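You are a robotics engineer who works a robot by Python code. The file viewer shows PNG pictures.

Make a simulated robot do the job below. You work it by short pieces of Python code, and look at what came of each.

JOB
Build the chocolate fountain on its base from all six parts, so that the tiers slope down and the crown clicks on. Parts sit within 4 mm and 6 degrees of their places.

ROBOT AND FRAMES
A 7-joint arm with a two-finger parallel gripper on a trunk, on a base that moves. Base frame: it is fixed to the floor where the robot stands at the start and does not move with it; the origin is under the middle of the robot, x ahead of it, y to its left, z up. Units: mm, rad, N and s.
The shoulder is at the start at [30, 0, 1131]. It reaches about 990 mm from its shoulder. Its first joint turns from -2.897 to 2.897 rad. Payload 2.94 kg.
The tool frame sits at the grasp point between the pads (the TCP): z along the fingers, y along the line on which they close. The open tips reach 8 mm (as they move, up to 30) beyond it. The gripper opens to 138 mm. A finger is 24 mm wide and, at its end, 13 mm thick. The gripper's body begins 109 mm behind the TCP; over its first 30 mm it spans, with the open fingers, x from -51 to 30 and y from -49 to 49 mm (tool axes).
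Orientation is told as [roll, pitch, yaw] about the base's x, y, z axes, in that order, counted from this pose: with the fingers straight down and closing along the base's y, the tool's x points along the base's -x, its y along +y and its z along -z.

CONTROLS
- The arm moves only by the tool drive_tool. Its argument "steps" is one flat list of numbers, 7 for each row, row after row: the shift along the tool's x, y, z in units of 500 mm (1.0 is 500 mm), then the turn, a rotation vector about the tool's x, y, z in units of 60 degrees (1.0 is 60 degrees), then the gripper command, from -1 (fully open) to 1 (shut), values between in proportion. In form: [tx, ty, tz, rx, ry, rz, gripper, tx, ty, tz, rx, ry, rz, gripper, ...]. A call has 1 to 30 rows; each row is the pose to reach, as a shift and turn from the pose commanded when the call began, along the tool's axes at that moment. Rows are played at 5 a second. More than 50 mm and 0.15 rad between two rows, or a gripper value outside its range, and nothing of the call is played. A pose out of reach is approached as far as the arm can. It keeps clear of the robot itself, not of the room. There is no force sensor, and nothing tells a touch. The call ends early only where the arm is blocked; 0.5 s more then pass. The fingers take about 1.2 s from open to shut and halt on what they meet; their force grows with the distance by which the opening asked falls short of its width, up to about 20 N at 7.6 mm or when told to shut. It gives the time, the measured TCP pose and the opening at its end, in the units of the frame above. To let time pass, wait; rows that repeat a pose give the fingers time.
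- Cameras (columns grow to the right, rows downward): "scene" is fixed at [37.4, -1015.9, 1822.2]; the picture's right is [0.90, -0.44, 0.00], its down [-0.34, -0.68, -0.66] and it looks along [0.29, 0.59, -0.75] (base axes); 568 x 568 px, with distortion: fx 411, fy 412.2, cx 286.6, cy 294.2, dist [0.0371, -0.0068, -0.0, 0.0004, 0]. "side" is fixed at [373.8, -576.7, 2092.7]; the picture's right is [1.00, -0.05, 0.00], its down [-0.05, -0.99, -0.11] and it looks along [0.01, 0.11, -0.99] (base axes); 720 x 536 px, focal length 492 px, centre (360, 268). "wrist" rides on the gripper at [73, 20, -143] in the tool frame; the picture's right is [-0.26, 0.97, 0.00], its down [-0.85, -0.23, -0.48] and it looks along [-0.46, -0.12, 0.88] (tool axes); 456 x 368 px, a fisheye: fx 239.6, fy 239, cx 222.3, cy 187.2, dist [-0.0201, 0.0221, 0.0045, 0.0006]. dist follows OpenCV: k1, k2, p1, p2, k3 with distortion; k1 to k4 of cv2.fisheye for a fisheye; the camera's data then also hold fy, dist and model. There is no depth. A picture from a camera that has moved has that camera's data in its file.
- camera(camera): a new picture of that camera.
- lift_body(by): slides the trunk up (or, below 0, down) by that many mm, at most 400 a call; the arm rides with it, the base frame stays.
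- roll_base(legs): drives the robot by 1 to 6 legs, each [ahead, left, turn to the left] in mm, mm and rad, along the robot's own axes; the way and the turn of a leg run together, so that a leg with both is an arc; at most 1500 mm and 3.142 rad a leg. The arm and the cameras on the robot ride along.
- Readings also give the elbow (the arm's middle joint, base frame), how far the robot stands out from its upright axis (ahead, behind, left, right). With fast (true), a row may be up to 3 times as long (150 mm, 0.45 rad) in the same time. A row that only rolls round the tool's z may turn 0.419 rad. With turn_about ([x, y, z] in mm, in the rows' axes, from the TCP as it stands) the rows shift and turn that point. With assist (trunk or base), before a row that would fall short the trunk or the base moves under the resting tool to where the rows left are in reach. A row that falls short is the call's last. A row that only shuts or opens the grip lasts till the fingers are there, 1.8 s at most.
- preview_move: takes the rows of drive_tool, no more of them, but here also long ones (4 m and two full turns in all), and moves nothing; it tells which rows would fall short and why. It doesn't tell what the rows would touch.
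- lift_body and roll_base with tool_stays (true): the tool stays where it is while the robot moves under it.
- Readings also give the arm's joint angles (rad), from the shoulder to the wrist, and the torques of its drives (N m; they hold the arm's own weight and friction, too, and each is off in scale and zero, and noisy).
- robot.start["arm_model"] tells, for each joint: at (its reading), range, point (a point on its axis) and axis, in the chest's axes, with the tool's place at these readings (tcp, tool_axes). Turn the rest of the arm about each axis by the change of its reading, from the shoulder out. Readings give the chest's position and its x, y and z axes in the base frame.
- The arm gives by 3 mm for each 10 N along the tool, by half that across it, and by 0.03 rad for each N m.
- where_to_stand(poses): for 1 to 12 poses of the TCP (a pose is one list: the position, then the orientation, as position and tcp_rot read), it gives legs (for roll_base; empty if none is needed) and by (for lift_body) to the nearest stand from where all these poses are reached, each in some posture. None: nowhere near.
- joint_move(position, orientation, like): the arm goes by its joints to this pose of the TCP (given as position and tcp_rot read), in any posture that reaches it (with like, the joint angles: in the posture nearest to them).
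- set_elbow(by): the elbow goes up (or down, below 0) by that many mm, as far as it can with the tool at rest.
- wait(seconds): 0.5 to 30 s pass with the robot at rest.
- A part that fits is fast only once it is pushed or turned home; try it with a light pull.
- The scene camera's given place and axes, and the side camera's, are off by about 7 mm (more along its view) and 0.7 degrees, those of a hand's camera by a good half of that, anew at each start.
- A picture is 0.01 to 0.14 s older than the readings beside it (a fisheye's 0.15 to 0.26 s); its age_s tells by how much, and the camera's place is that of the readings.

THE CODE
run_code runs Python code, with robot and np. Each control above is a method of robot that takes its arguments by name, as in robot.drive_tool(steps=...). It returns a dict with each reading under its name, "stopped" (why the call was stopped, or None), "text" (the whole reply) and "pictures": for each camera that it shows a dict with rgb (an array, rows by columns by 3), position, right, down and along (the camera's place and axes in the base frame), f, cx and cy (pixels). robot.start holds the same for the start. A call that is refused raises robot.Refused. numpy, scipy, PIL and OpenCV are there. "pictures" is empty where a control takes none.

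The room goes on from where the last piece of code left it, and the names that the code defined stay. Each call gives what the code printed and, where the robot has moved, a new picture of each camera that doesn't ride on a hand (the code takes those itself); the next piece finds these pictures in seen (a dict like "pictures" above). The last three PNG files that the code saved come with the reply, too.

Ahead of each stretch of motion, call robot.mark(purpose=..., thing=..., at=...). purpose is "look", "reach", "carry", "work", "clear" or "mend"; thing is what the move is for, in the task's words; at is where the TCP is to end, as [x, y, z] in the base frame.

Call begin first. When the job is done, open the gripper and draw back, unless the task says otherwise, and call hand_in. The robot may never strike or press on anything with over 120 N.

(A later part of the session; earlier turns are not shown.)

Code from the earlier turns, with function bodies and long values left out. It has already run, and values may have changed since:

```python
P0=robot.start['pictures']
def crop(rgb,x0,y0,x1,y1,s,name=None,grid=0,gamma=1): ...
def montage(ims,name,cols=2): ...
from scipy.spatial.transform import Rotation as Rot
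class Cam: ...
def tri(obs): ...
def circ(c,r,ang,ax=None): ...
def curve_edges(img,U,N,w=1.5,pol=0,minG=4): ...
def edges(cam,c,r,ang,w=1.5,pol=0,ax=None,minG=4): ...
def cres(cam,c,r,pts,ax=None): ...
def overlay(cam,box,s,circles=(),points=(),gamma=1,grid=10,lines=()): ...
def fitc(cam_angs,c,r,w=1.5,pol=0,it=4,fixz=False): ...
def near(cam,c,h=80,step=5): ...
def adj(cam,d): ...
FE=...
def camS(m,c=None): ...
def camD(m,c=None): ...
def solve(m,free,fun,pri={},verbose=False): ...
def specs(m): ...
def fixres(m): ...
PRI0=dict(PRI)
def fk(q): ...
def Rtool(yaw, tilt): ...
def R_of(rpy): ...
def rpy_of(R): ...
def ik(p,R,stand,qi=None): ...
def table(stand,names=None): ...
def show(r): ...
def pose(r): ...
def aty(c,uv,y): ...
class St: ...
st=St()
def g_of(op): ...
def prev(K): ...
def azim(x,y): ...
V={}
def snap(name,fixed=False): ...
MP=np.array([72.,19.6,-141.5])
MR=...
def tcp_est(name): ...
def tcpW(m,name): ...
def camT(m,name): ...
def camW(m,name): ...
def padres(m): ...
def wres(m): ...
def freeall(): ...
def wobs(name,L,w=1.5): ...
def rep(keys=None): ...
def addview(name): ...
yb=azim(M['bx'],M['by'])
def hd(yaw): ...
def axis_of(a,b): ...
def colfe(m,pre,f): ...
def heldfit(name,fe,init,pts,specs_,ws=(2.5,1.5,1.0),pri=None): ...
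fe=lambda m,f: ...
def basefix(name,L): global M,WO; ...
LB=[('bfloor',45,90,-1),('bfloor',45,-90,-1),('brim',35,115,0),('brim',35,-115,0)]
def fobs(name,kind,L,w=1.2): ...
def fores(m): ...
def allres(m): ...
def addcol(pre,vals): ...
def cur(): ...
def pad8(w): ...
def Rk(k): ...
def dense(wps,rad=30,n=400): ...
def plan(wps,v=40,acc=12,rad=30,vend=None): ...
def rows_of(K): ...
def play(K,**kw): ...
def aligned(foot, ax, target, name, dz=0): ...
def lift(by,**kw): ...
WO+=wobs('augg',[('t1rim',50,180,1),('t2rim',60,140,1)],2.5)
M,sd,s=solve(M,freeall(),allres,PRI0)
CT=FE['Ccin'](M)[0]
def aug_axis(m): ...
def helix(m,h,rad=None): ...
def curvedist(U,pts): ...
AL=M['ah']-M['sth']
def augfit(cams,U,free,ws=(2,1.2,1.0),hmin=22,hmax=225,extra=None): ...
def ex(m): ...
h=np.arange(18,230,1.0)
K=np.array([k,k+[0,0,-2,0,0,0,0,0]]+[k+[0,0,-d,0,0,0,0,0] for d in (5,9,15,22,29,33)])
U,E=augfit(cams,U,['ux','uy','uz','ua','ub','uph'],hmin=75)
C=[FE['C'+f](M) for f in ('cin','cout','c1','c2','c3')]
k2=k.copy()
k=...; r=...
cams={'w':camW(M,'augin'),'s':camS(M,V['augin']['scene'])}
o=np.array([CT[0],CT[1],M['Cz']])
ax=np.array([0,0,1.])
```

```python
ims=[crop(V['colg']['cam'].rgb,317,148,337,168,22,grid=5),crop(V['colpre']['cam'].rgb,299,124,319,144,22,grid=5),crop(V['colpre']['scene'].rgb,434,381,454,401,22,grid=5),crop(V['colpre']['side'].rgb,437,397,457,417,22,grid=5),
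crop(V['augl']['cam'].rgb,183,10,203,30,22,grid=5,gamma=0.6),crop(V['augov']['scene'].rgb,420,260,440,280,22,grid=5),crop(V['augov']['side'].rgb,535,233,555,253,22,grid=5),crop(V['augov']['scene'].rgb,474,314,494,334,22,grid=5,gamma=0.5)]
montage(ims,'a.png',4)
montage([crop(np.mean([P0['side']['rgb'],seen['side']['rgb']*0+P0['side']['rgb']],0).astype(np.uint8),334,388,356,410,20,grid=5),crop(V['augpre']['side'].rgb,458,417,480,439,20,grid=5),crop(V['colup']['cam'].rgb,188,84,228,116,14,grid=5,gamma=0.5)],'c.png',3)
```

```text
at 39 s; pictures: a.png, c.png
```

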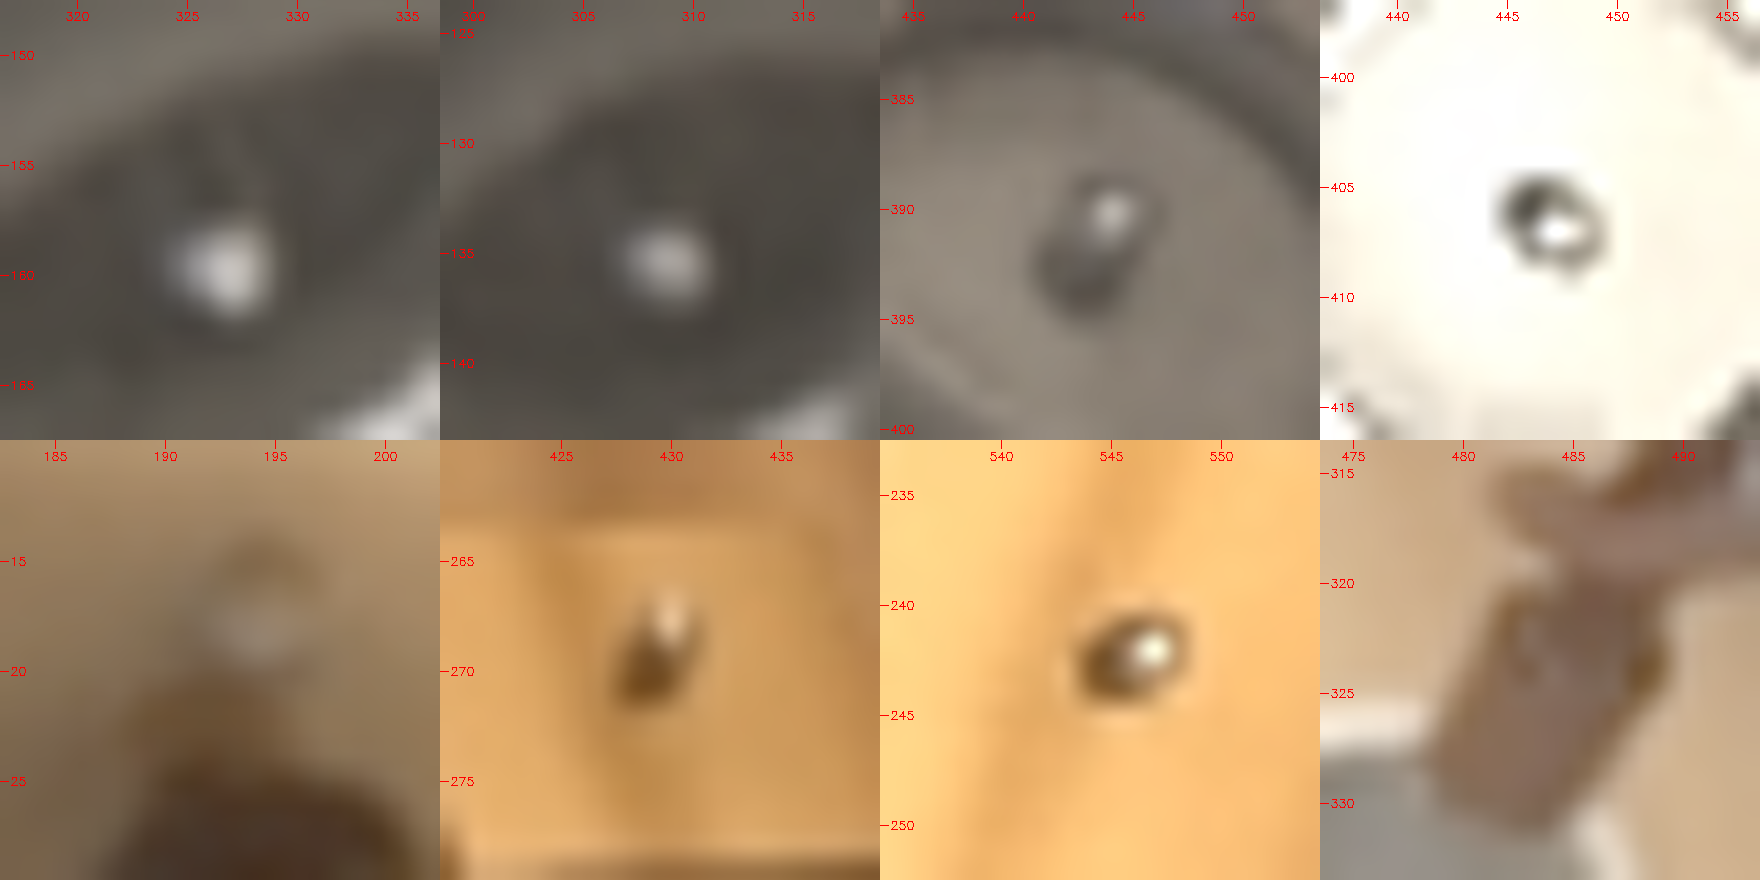

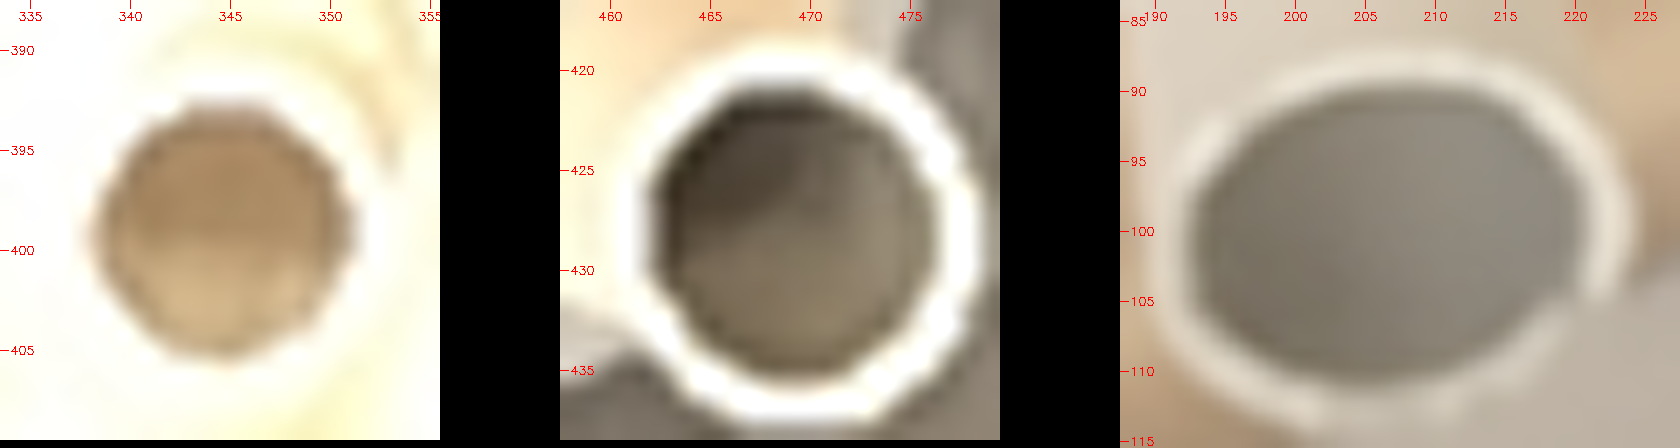

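```python
for n,v in V.items():
    Rcam=v['cam'].R.T@MR
    print(f"{n:7s} read-cmd",(v['p']-v['pc']),1000*Rot.from_matrix(v['R']@v['Rc'].T).as_rotvec(),' cam-cmd',v['cam'].pos-v['Rc']@MP-v['pc'],1000*Rot.from_matrix(Rcam@v['Rc'].T).as_rotvec())
for n,zf in (('augov4',972.5),('augin',963.8)):
    for i in range(6): PRI0[f'{n}_{i}']=(0,1.5 if i<3 else 0.004)
    basefix(n,[('Cc1',70,0,-1),('Cc2',70,0,-1),('Cc3',70,0,-1),('Cc1i',70,0,1),('Cc2i',70,0,1),('Cc3i',70,0,1),('Ccin',70,0,1),('bgo',80,0,-1),('bgb',60,0,1)]+LB)
    c=camW(M,n); print(n,'centred foot would be at px',c.proj([M['bx'],M['by'],zf]),'foot px gives',c.atz((191.6,24.0),zf)-[M['bx'],M['by'],0],'knob',c.proj([CT[0],CT[1],zf+AL-5.8]))
C2=[FE[f](M) for f in ('bgi','bgo','bgb','bfloor','Cc1','Cc2')]
montage([overlay(camW(M,n),(150,0,240,70),10,C2,[e for nn,f,e in WO if nn==n]) for n in ('augov4','augin')]+[crop(V[n]['cam'].rgb,180,12,210,36,29,grid=5,gamma=0.7) for n in ('augl','augov')],'a.png')
```

```text
colpre  read-cmd [-0.78 -0.27  0.86] [-3.47 -2.71 -0.46]  cam-cmd [-1.47  0.48 -1.08] [-2.24 -1.83 -0.88]
colg    read-cmd [ 0.12  0.83 -0.3 ] [-0.85  0.43  1.04]  cam-cmd [-0.07  2.57 -1.24] [1.33 1.49 2.1 ]
colc    read-cmd [ 0.83 -0.39  0.2 ] [-1.38  1.12 -0.46]  cam-cmd [-1.16  0.46 -0.34] [-1.01 -0.16  4.46]
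colov   read-cmd [ 1.09  1.29 11.  ] [-14.17 -13.5    1.  ]  cam-cmd [-1.59  0.99  8.06] [-14.8  -11.29   2.68]
colov2  read-cmd [-0.31 -0.71 -1.7 ] [0.96 2.57 0.02]  cam-cmd [-0.59  0.79  0.66] [4.15 3.19 0.92]
colov3  read-cmd [ 0.29 -0.08  0.29] [-2.04  7.38 -0.4 ]  cam-cmd [-0.19 -0.8   0.07] [-1.42  7.71  1.84]
colin   read-cmd [-0.71 -0.18  2.29] [-3.86  1.11 -0.89]  cam-cmd [-0.99 -0.3   3.57] [-3.13  0.42  0.81]
colup   read-cmd [ 0.09 -0.38 -2.11] [-4.53  1.66 -1.4 ]  cam-cmd [ 0.11 -0.   -1.13] [-2.82  2.82  0.61]
augpre  read-cmd [ 0.14  0.03 -0.92] [-0.71  1.91  2.06]  cam-cmd [-0.08 -1.01 -1.14] [-3.24  3.47  2.23]
augg    read-cmd [0.74 1.29 0.3 ] [-4.91  0.13  3.19]  cam-cmd [-0.88 -0.35 -0.31] [-5.07 -0.05  4.28]
augc    read-cmd [-0.52  0.9  -0.4 ] [ 3.08 -3.32 -0.07]  cam-cmd [-1.14 -1.34 -1.11] [ 2.66 -3.31  3.28]
augl    read-cmd [ 0.58 -1.   -0.8 ] [-2.46  0.    1.91]  cam-cmd [-0.14 -0.34 -0.61] [-1.99  1.35  2.34]
augov   read-cmd [ 0.43 -0.38  0.87] [-2.6  -1.93  2.95]  cam-cmd [-1.67 -0.8  -1.04] [-2.94  0.04  3.77]
augov2  read-cmd [0.17 0.63 0.35] [ 1.11 -1.41  0.28]  cam-cmd [-0.72  0.68  0.81] [ 1.48 -0.49  1.09]
augov3  read-cmd [ 0.67 -0.17 -0.75] [ 1.11 -1.41  0.28]  cam-cmd [ 0.28  0.48 -0.49] [1.71 1.41 1.53]
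augov4  read-cmd [ 0.07 -0.77 -0.45] [ 1.11 -1.41  0.28]  cam-cmd [-2.02 -0.52 -0.29] [ 0.83 -0.7   1.82]
augin   read-cmd [-0.07  1.98  4.84] [-2.71 -9.91  3.02]  cam-cmd [-1.66  0.54  4.8 ] [-2.11 -5.22  2.19]
augov4 [0.971, -0.3222, 1.9344, 0.0018, 0.0003, 0.0] 0.46 [29, 28, 24, 29, 29, 28, 28, 32, 13, 17, 7, 14, 15]
augov4 centred foot would be at px [191.71  24.63] foot px gives [ -0.73   0.79 972.5 ] knob [219.89 169.66]
augin [0.1656, -1.5745, 0.8067, 0.0026, 0.0025, 0.0001] 0.49 [29, 27, 19, 29, 29, 26, 25, 32, 17, 18, 7, 15, 15]
augin centred foot would be at px [190.87  24.81] foot px gives [  0.14   1.66 963.8 ] knob [218.93 171.52]
at 39 s; pictures: a.png
```

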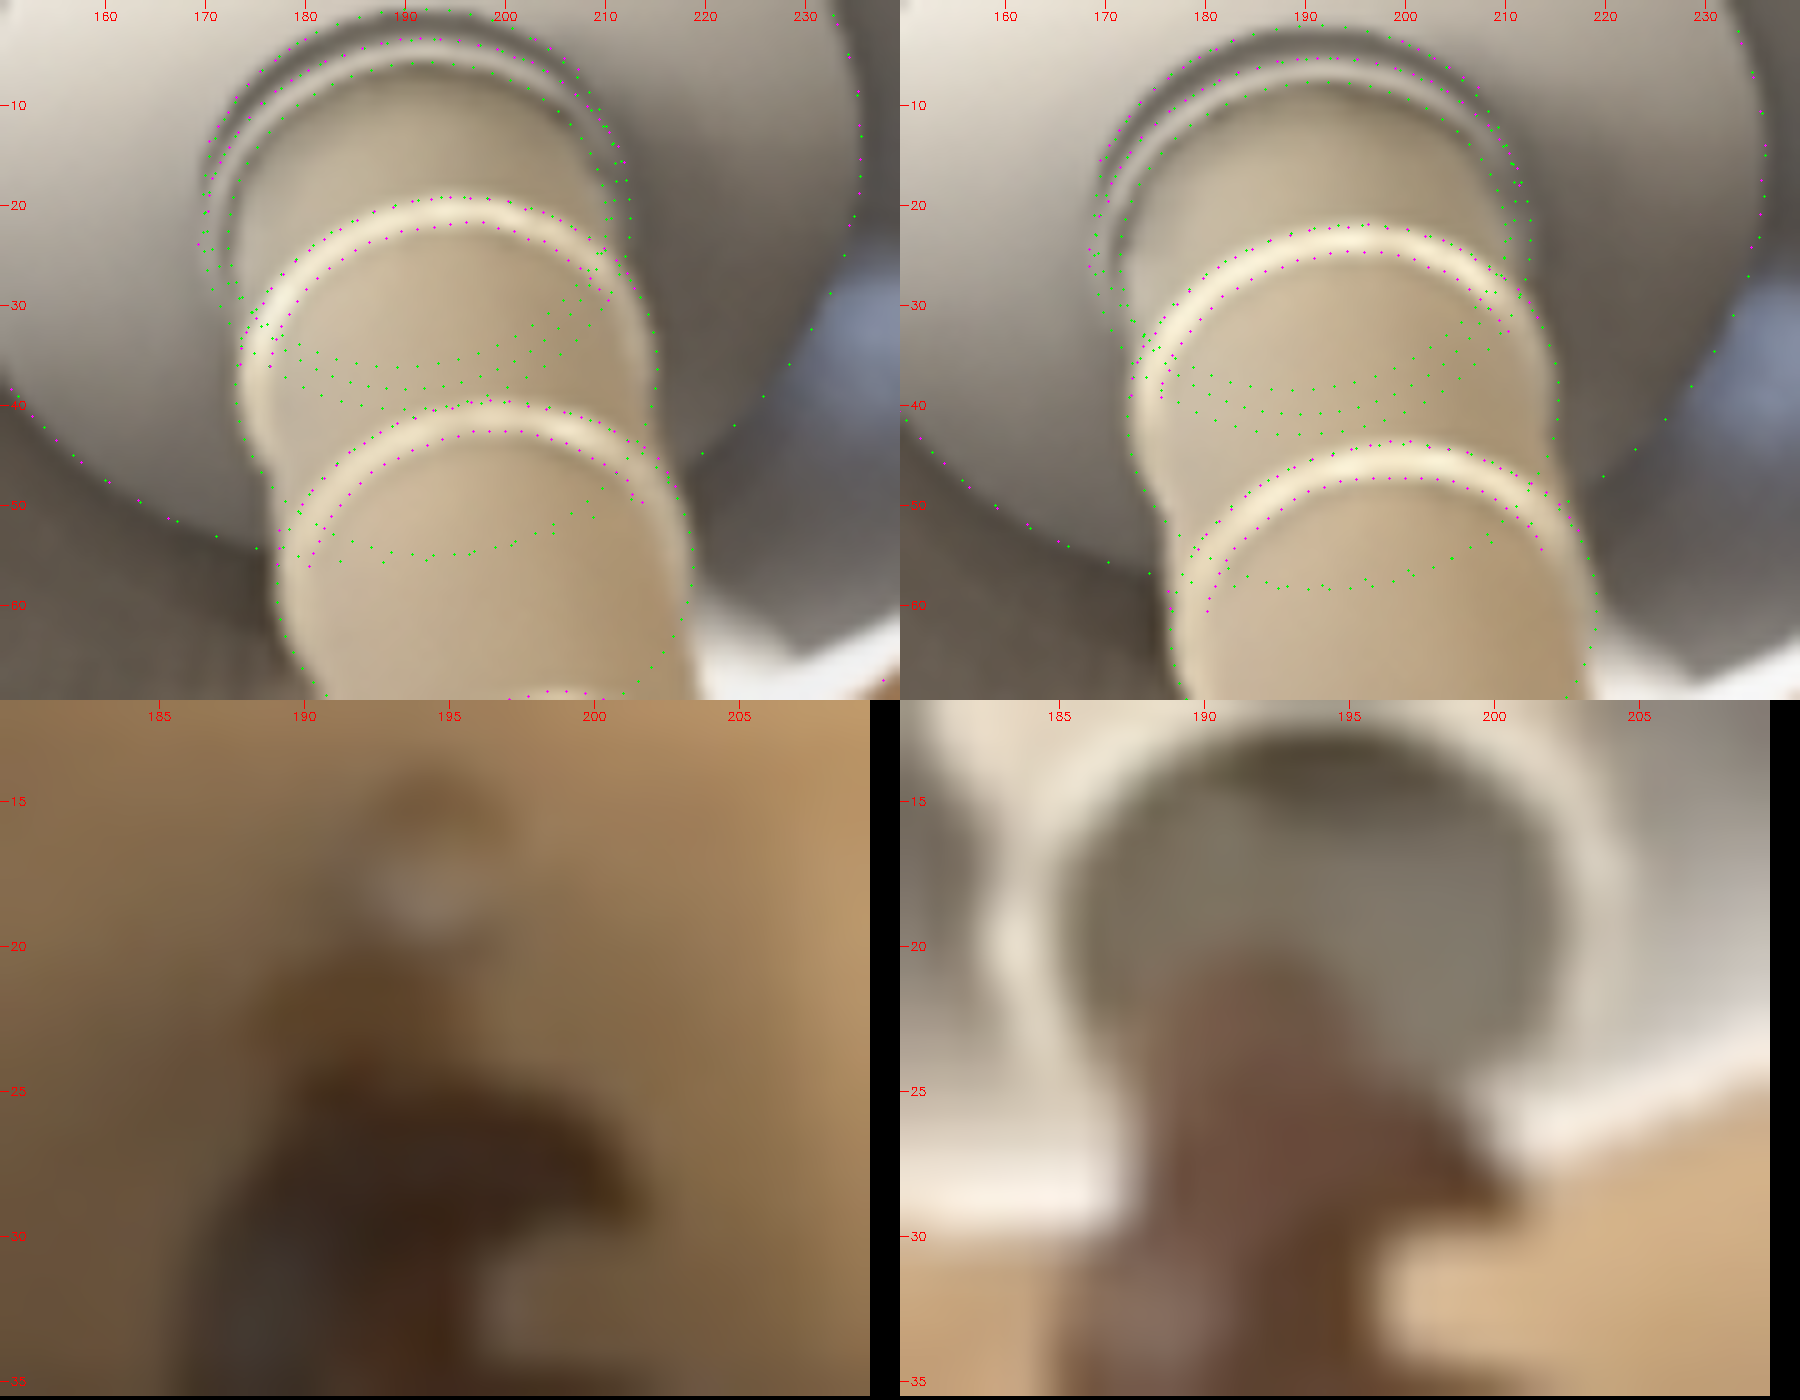

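```python
k0=cur(); k1=k0.copy(); k1[2]=1232.5; k2=k1.copy(); k2[:3]+=[0.4,-1.7,0.3]; 
K=[k1,k2]+[k2+[0,0,-d,0,0,0,0,0] for d in (2,4.5,7,9)]
robot.mark(purpose='mend',thing='auger of the fountain',at=[k2[0],k2[1],1215])
r=play(K)
if r['position'][2]-st.p[2]<2.0 and r['joint torques'][1]<-20:
    k=cur(); k[2]=1214; r=play(plan([k],v=3.5,acc=3))
def colview(n):
    snap(n); addview(n)
    for i in range(6): PRI0[f'{n}_{i}']=(0,1.5 if i<3 else 0.004)
    basefix(n,[('Cc1',70,0,-1),('Cc2',70,0,-1),('Cc3',70,0,-1),('Cc1i',70,0,1),('Cc2i',70,0,1),('Cc3i',70,0,1),('Ccin',70,0,1),('bgo',80,0,-1),('bgb',60,0,1)]+LB)
    return {'w':camW(M,n),'s':camS(M,V[n]['scene'])}
cams=colview('augin2'); c=cams['w']; zf=r['position'][2]-265.5
print('foot px gives',c.atz((191.6,24.0),zf)-[M['bx'],M['by'],0],'knob',c.proj([CT[0],CT[1],zf+AL-5.8]))
montage([overlay(cams['w'],(165,60,265,200),7,C,lines=[(o,o+(AL-5.8)*ax)],gamma=0.7),overlay(cams['s'],(445,290,520,380),10,C,lines=[(o,o+AL*ax)],gamma=0.8)],'a.png')
```

```text
6 rows; cmd [ 557.37 -771.38 1223.8   -38.88   35.      0.  ] err [0.93 0.28 6.5 ] rot [ 1.08 -9.15  2.75] open 11.7 stopped None 
  q [1.302, 0.522, 0.876, 1.536, -0.665, 0.695, 0.456] tq [0.22, -14.4, 1.72, -6.55, 0.12, 0.65, -0.05] chest z 1220.8
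mount [  72.93   18.57 -141.27] vs cmd [  69.64   18.58 -145.93]
augin2 [-0.2788, 0.4977, 0.1118, -0.001, 0.0019, -0.0] 0.52 [29, 28, 22, 29, 29, 25, 24, 31, 15, 18, 7, 15, 15]
foot px gives [  1.08   1.01 964.8 ] knob [219.11 172.01]
at 41 s; pictures: scene, side, a.png
```

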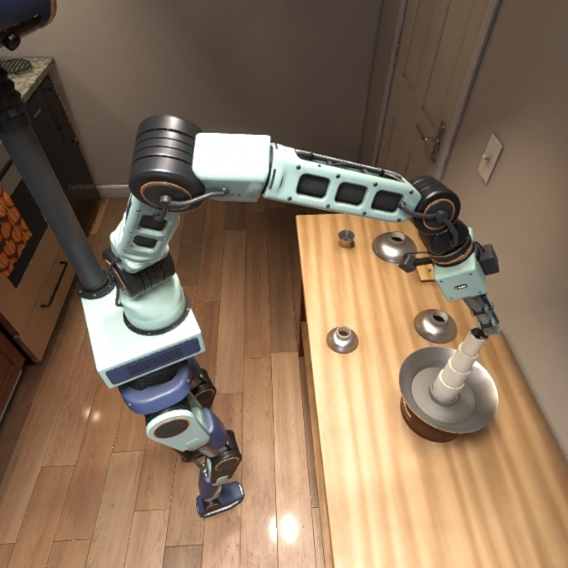

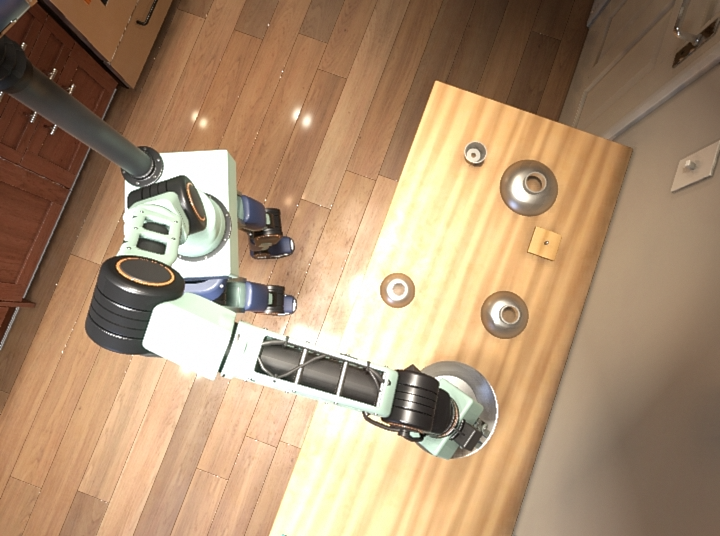

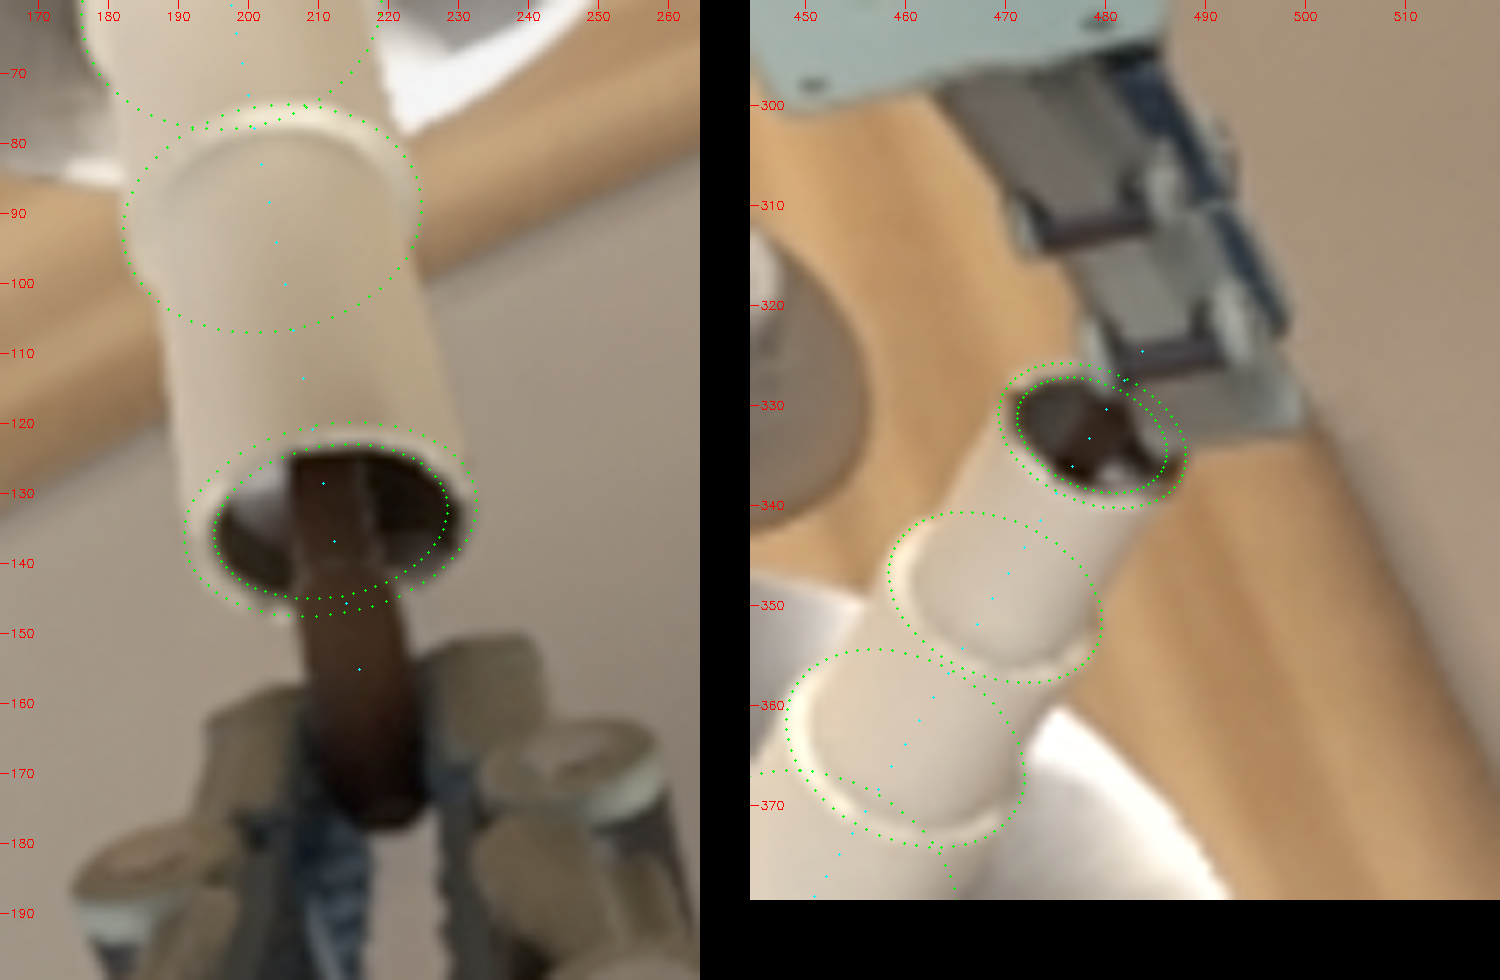

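```python
names=['augl','augov','augov2','augov3','augov4','augin','augin2']
montage([crop(V[n]['cam'].rgb,190,108,240,184,9,grid=5,gamma=0.55) for n in names[2:]],'a.png',3)
def lr(n,row,c0,half):
    img=V[n]['cam'].rgb.astype(float); out=[]
    red=np.repeat((np.log(img[...,0]+3)-np.log(img[...,2]+3))[...,None]*200,3,2)
    for sgn in (-1,1):
        e=curve_edges(img,np.array([[c0+sgn*half,row]]),np.array([[sgn*1.,0]]),1.8,0,1)
        out.append(e[0,0] if len(e) else np.nan)
    return out
for row in (118,121,124,127,130,133,146,150,153):
    c0=218.2-(170-row)*0.170; half=4.9 if row<140 else 7.4
    print(row,' '.join('%6.2f/%6.2f'%tuple(lr(n,row,c0,half)) for n in names))
```

```text
118 205.39/214.33 205.44/214.22 205.40/214.23 205.28/214.22    nan/214.15    nan/215.42 204.35/   nan
121 205.32/215.18 204.38/214.89 204.44/214.88 204.41/214.87 204.49/214.18 205.38/   nan 204.79/   nan
124 205.36/215.49 204.87/215.37 204.96/215.38 204.74/215.36 204.58/214.80    nan/216.50 205.53/   nan
127 205.58/216.37 205.47/216.26 205.46/216.24 205.43/216.20 205.44/215.25 205.47/214.92 205.38/216.71
130 205.26/216.56 204.92/216.51 205.25/216.53 205.31/216.51 205.49/215.86 205.41/217.55 205.42/217.56
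133    nan/217.49 205.38/217.38 207.61/217.40 207.55/217.38 206.58/216.30 205.66/218.24 206.09/217.93
146 206.55/221.74 206.55/221.67 206.53/221.67 206.53/221.66 206.52/221.63 206.48/222.03 206.28/221.63
150 207.42/222.69 207.44/222.71 207.42/222.69 207.40/222.67 207.41/222.68 207.34/222.67 207.24/222.66
153 207.61/222.74 207.61/223.04 207.57/222.95 207.58/222.98 207.58/222.82 207.55/222.78 207.56/222.94
at 41 s; pictures: a.png
```

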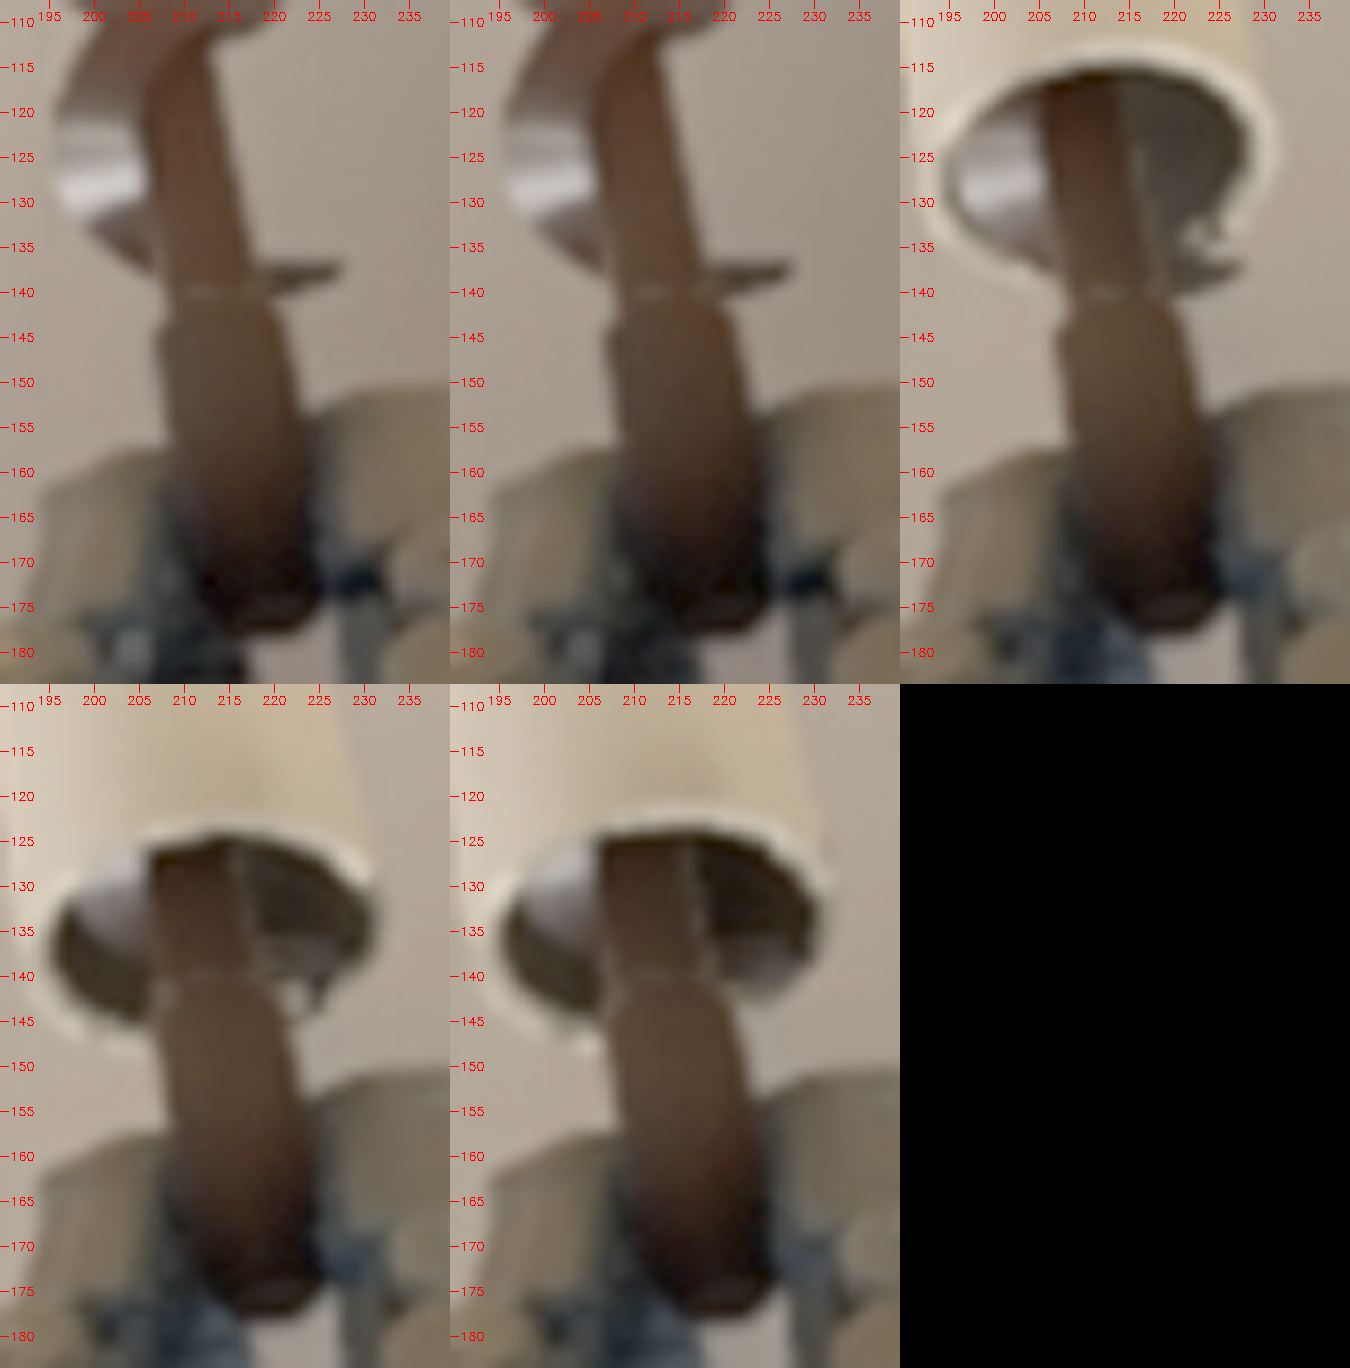

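```python
yt=st.R[:,1].copy()
k0=cur(); k1=k0.copy(); k1[2]=1233; k2=k1.copy(); k2[:3]+=0.6*yt-0.2*hd(yb); k2[6:]+=[-0.0062,0.0050]
robot.mark(purpose='mend',thing='auger of the fountain',at=k2[:3].tolist())
r=play([k1,k2])
def footoff(n):
    c=camW(M,n); p,R=tcpW(M,n); zf=p[2]-266.7
    d=c.atz((191.6,24.0),zf)-[M['bx'],M['by'],0]; dk=c.atz((218.2,170),zf+AL-5.8)-[CT[0],CT[1],0]
    print(n,'foot z %.1f  depth %.2f lateral %.2f | knob depth %.2f lateral %.2f'%(zf,d@hd(yb),d@hd(yb+90),dk@hd(yb),dk@hd(yb+90)))
    return d
cams=colview('augh')
for n in ('augov4','augin','augin2','augh'): footoff(n)
```

```text
2 rows; cmd [ 557.59 -770.79 1233.01  -38.88   35.      0.  ] err [0.61 0.49 0.39] rot [ 0.35 -3.29  2.12] open 11.7 stopped None 
  q [1.293, 0.517, 0.873, 1.527, -0.665, 0.712, 0.454] tq [-0.48, -23.19, 2.49, -11.43, -0.53, -1.18, 0.04] chest z 1220.9
mount [  73.43   18.66 -142.39] vs cmd [  73.41   18.96 -142.5 ]
augh [0.4886, -1.0118, 0.1435, 0.0035, 0.0009, -0.0001] 0.55 [29, 28, 23, 29, 29, 28, 29, 32, 14, 17, 7, 15, 15]
augov4 foot z 973.1  depth -1.31 lateral 0.19 | knob depth -1.09 lateral -1.06
augin foot z 963.6  depth -0.85 lateral 1.37 | knob depth -1.87 lateral -0.05
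augin2 foot z 963.4  depth 0.79 lateral 1.39 | knob depth -0.63 lateral -0.27
augh foot z 966.7  depth -0.54 lateral -0.77 | knob depth -0.23 lateral -0.45
at 42 s; pictures: scene, side
```

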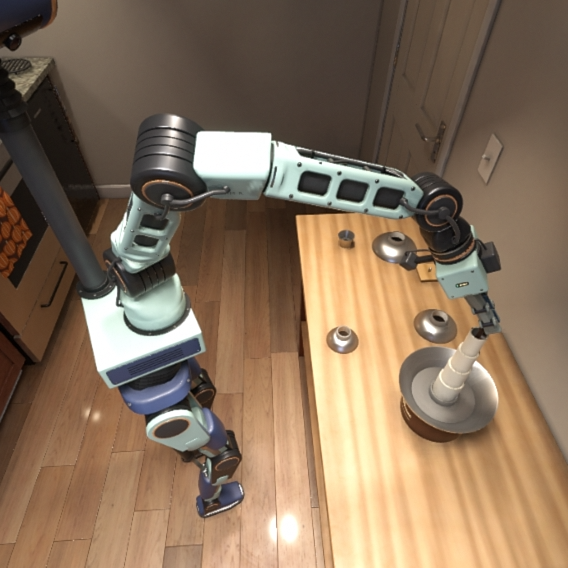

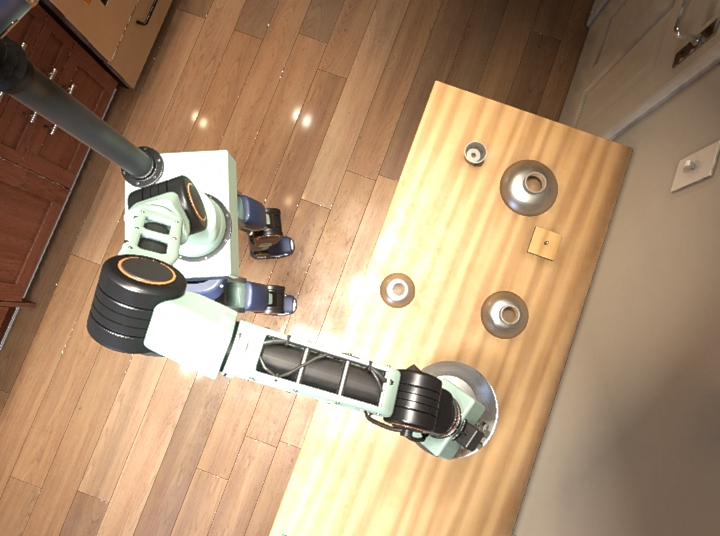

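```python
def peck(dd,dl,zh=1233.,zl=1226.3):
    k=cur(); K=[]
    if k[2]<zh-1: k[2]=zh; K.append(k.copy())
    k[:3]+=dd*hd(yb)+dl*hd(yb+90); K.append(k.copy())
    for z in (zh-2.5,zh-4.7,zl): k[2]=z; K.append(k.copy())
    r=play(K); free=r['position'][2]-st.p[2]<1.9 and r['joint torques'][5]<-0.8
    print('free' if free else 'blocked'); return free
robot.mark(purpose='mend',thing='auger of the fountain',at=[st.p[0],st.p[1],1215])
if peck(0.4,0.5):
    k=cur(); k[2]=1214.5; r=play(plan([k],v=3.5,acc=3))
cams=colview('augin3'); footoff('augin3')
montage([overlay(cams['w'],(165,60,265,200),7,C,lines=[(o,o+(AL-5.8)*ax)],gamma=0.7),overlay(cams['s'],(445,290,520,380),10,C,lines=[(o,o+AL*ax)],gamma=0.8)],'a.png')
```

```text
4 rows; cmd [ 558.22 -770.65 1226.3   -38.88   35.      0.  ] err [-0.42 -0.25  3.7 ] rot [-0.29 -5.36  0.7 ] open 11.7 stopped None 
  q [1.29, 0.518, 0.866, 1.534, -0.668, 0.7, 0.459] tq [0.04, -16.77, 1.97, -8.17, -0.18, 0.13, -0.07] chest z 1221.9
blocked
mount [  72.75   20.06 -142.6 ] vs cmd [  71.36   19.28 -145.47]
augin3 [1.1018, 0.0253, -0.1631, -0.0002, 0.0026, -0.0] 0.52 [29, 27, 21, 29, 29, 25, 23, 33, 14, 17, 7, 15, 15]
augin3 foot z 963.3  depth 0.53 lateral -0.67 | knob depth -0.07 lateral 0.55
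at 43 s; pictures: scene, side, a.png
```

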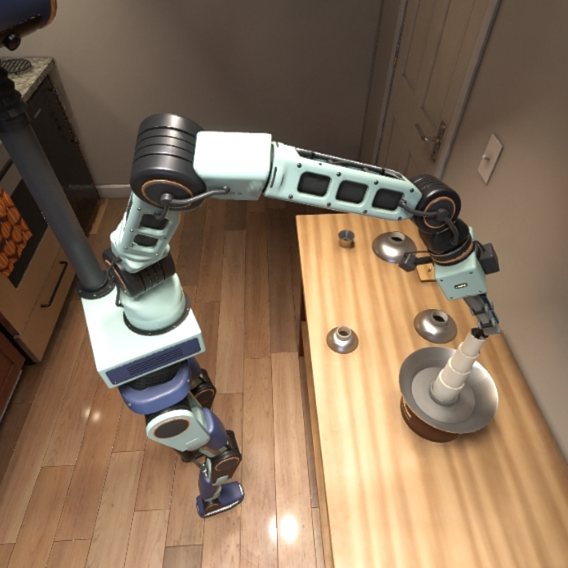

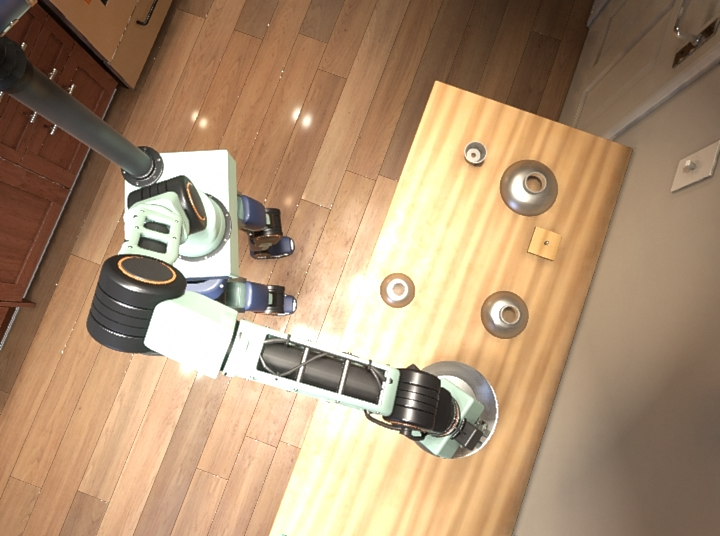

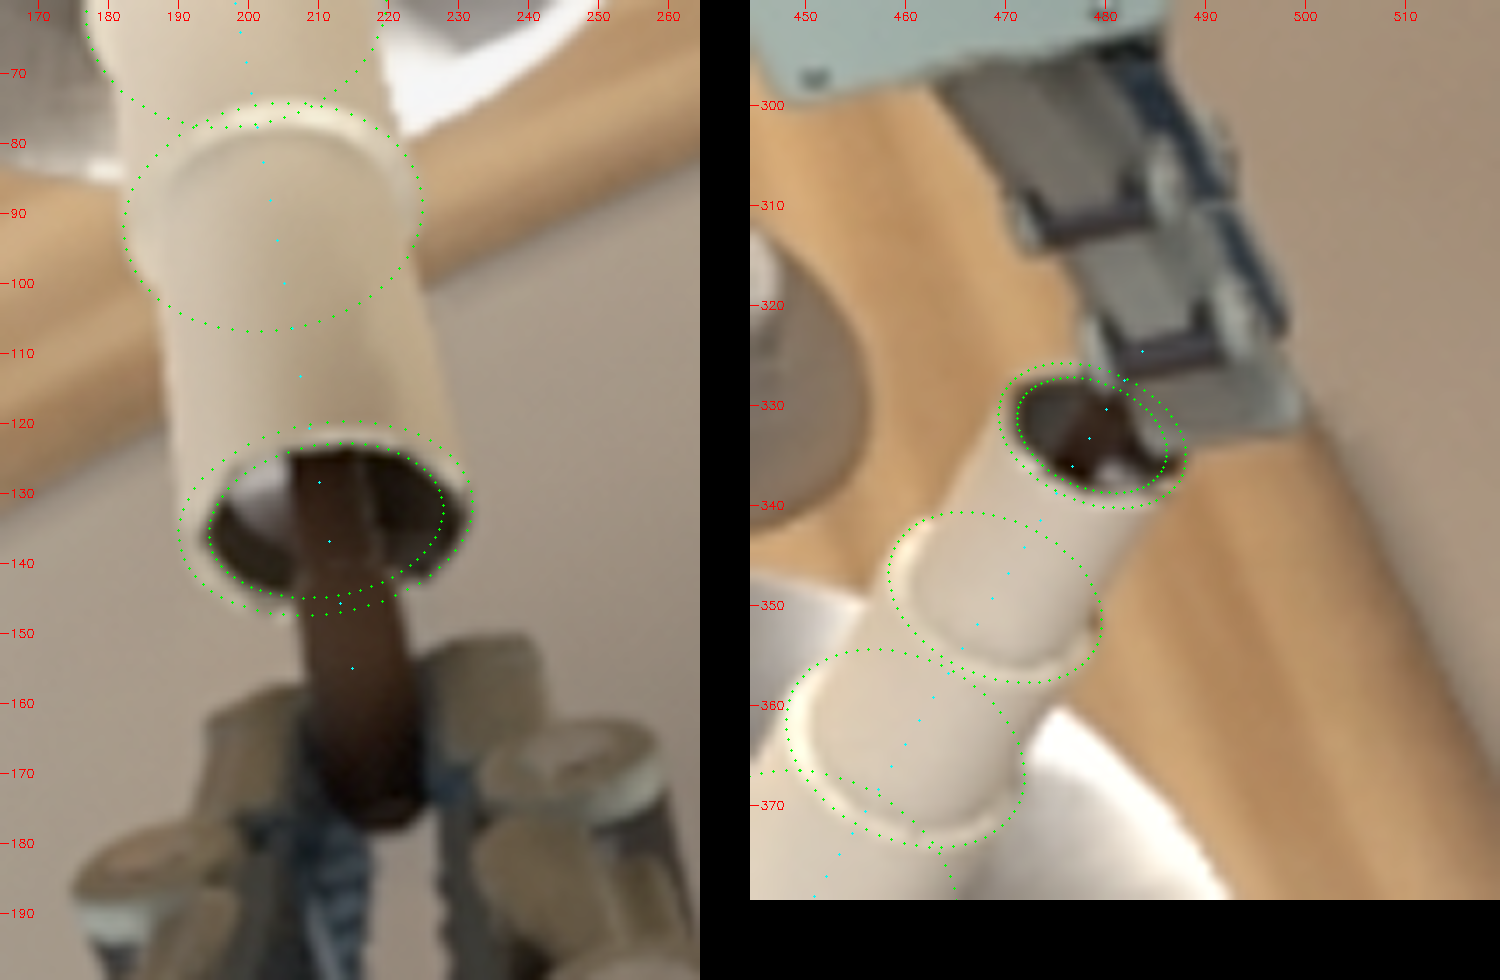

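```python
robot.mark(purpose='mend',thing='auger of the fountain',at=[st.p[0],st.p[1],1215])
if peck(-1.25,0.85,zl=1226.6):
    k=cur(); k[2]=1214.5; r=play(plan([k],v=3.5,acc=3))
cams=colview('augin4'); footoff('augin4')
montage([overlay(cams['w'],(165,60,265,200),7,C,lines=[(o,o+(AL-5.8)*ax)],gamma=0.7),overlay(cams['s'],(445,290,520,380),10,C,lines=[(o,o+AL*ax)],gamma=0.8)],'a.png')
```

```text
5 rows; cmd [ 557.78 -769.21 1226.6   -38.88   35.      0.  ] err [0.02 0.51 3.4 ] rot [-4.72 -3.05  0.24] open 11.7 stopped None 
  q [1.285, 0.513, 0.859, 1.538, -0.668, 0.7, 0.463] tq [-0.78, -17.82, 1.93, -9.06, -0.16, -0.26, 0.1] chest z 1221.9
blocked
mount [  71.81   18.91 -141.49] vs cmd [  70.88   19.43 -144.04]
augin4 [0.9274, -0.7985, 0.2176, 0.0019, 0.0018, -0.0] 0.54 [29, 28, 21, 29, 29, 25, 23, 32, 15, 17, 7, 15, 15]
augin4 foot z 963.5  depth 0.04 lateral -0.93 | knob depth -0.52 lateral 1.03
at 44 s; pictures: scene, side, a.png
```

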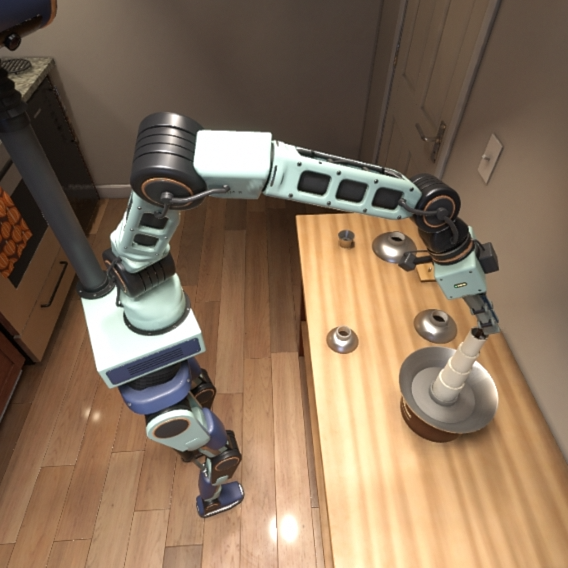

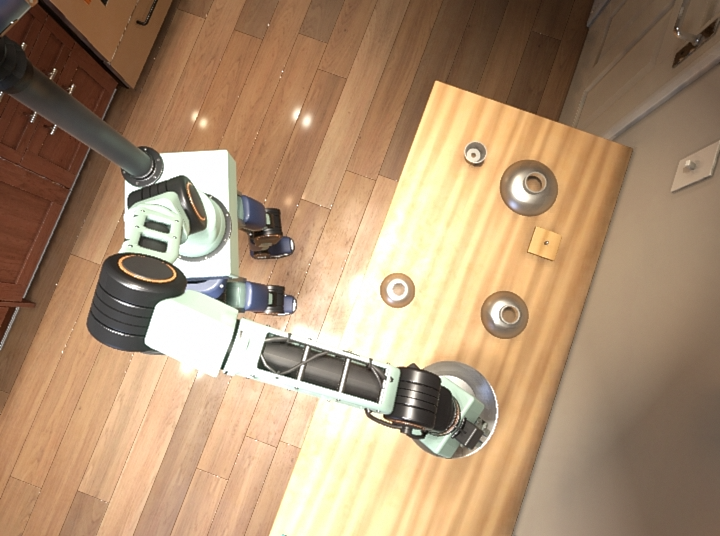

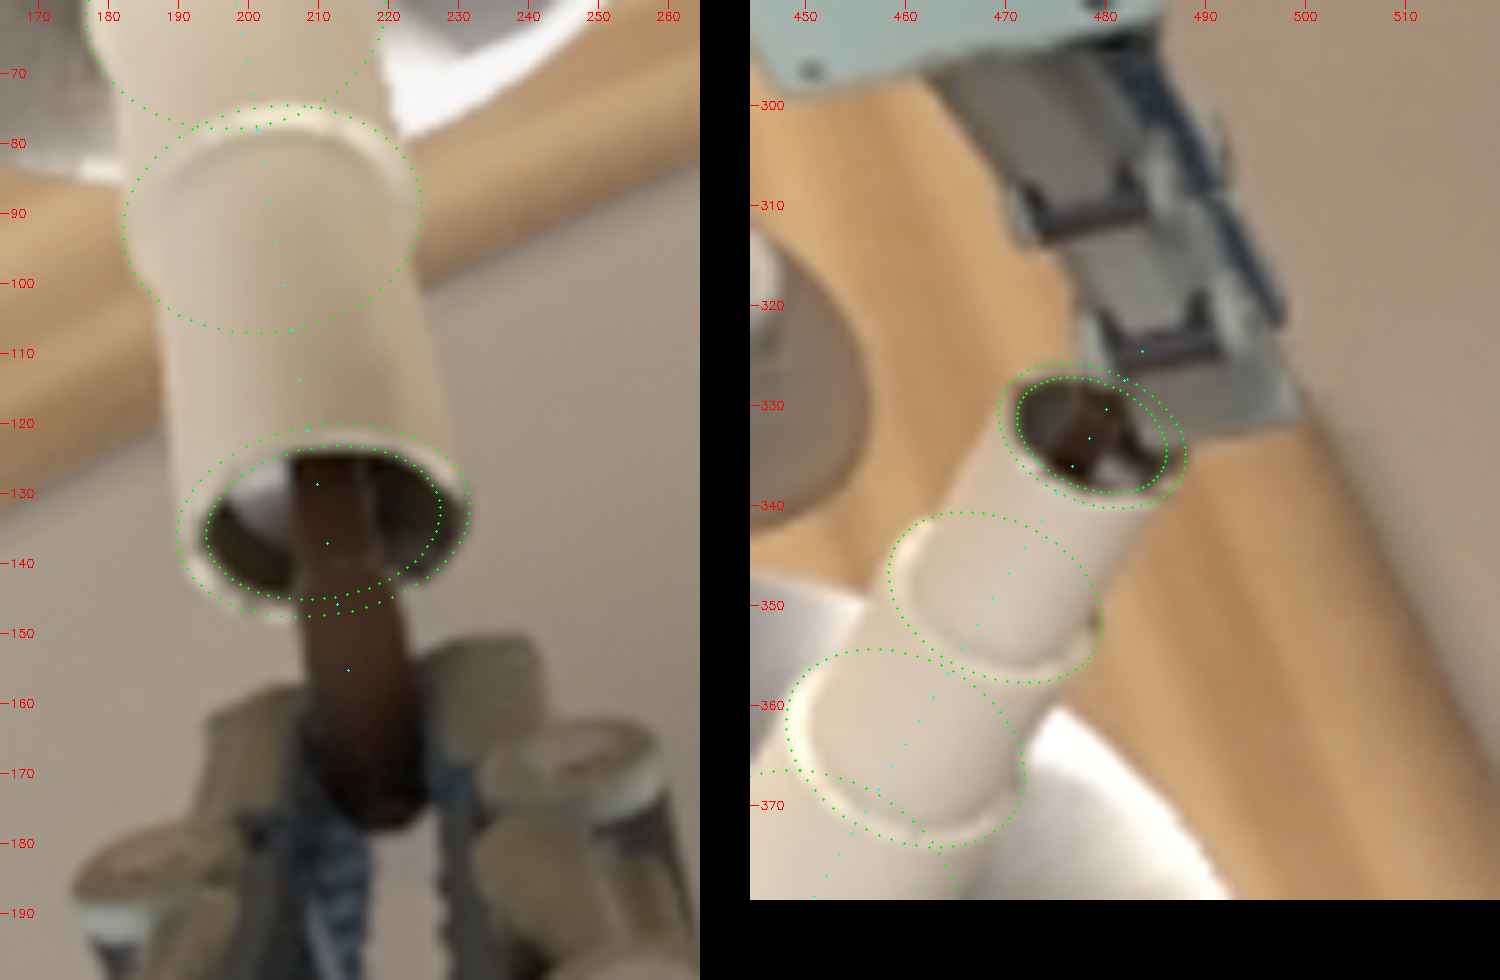

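```python
def spiral(dd,dl,z0,z1,R0,R1,n=22,per=6.3,zl=1226.3,zup=1232.):
    k0=cur(); k0[:3]+=dd*hd(yb)+dl*hd(yb+90); K=[]
    k=k0.copy(); k[2]=zup; K.append(k.copy())
    for i in range(n):
        t=i/(n-1); R=R0+(R1-R0)*t; a=2*np.pi*i/per
        k=k0.copy(); k[2]=z0+(z1-z0)*t; k[6]+=R*np.sin(a)/265; k[7]+=-R*np.cos(a)/265; K.append(k)
    for z in ((z1+zl)/2,zl):
        k=k0.copy(); k[2]=z; K.append(k)
    r=play(K); free=r['position'][2]-st.p[2]<1.9 and r['joint torques'][5]<-0.8
    print('free' if free else 'blocked'); return free
robot.mark(purpose='mend',thing='auger of the fountain',at=[st.p[0],st.p[1],1215])
if spiral(0.7,-0.4,1230.6,1228.9,2.4,1.2):
    k=cur(); k[2]=1214.5; r=play(plan([k],v=3.5,acc=3))
cams=colview('augin5'); footoff('augin5')
montage([overlay(cams['w'],(165,60,265,200),7,C,lines=[(o,o+(AL-5.8)*ax)],gamma=0.7),overlay(cams['s'],(445,290,520,380),10,C,lines=[(o,o+AL*ax)],gamma=0.8)],'a.png')
```

```text
25 rows; cmd [ 558.07 -769.96 1226.3   -38.88   35.      0.  ] err [-0.37  1.06  3.6 ] rot [-0.94  0.32  3.82] open 11.3 stopped None 
  q [1.293, 0.524, 0.88, 1.532, -0.686, 0.712, 0.469] tq [-0.83, -15.91, 1.81, -7.16, 0.03, -0.29, 0.15] chest z 1221.9
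blocked
mount [  72.54   20.05 -141.12] vs cmd [  71.37   20.19 -144.62]
augin5 [0.4218, -1.2798, 0.3985, 0.0009, 0.0004, -0.0001] 0.5 [29, 27, 22, 29, 29, 28, 24, 32, 16, 17, 7, 15, 15]
augin5 foot z 963.3  depth -0.88 lateral -1.22 | knob depth -0.75 lateral 0.52
at 49 s; pictures: scene, side, a.png
```

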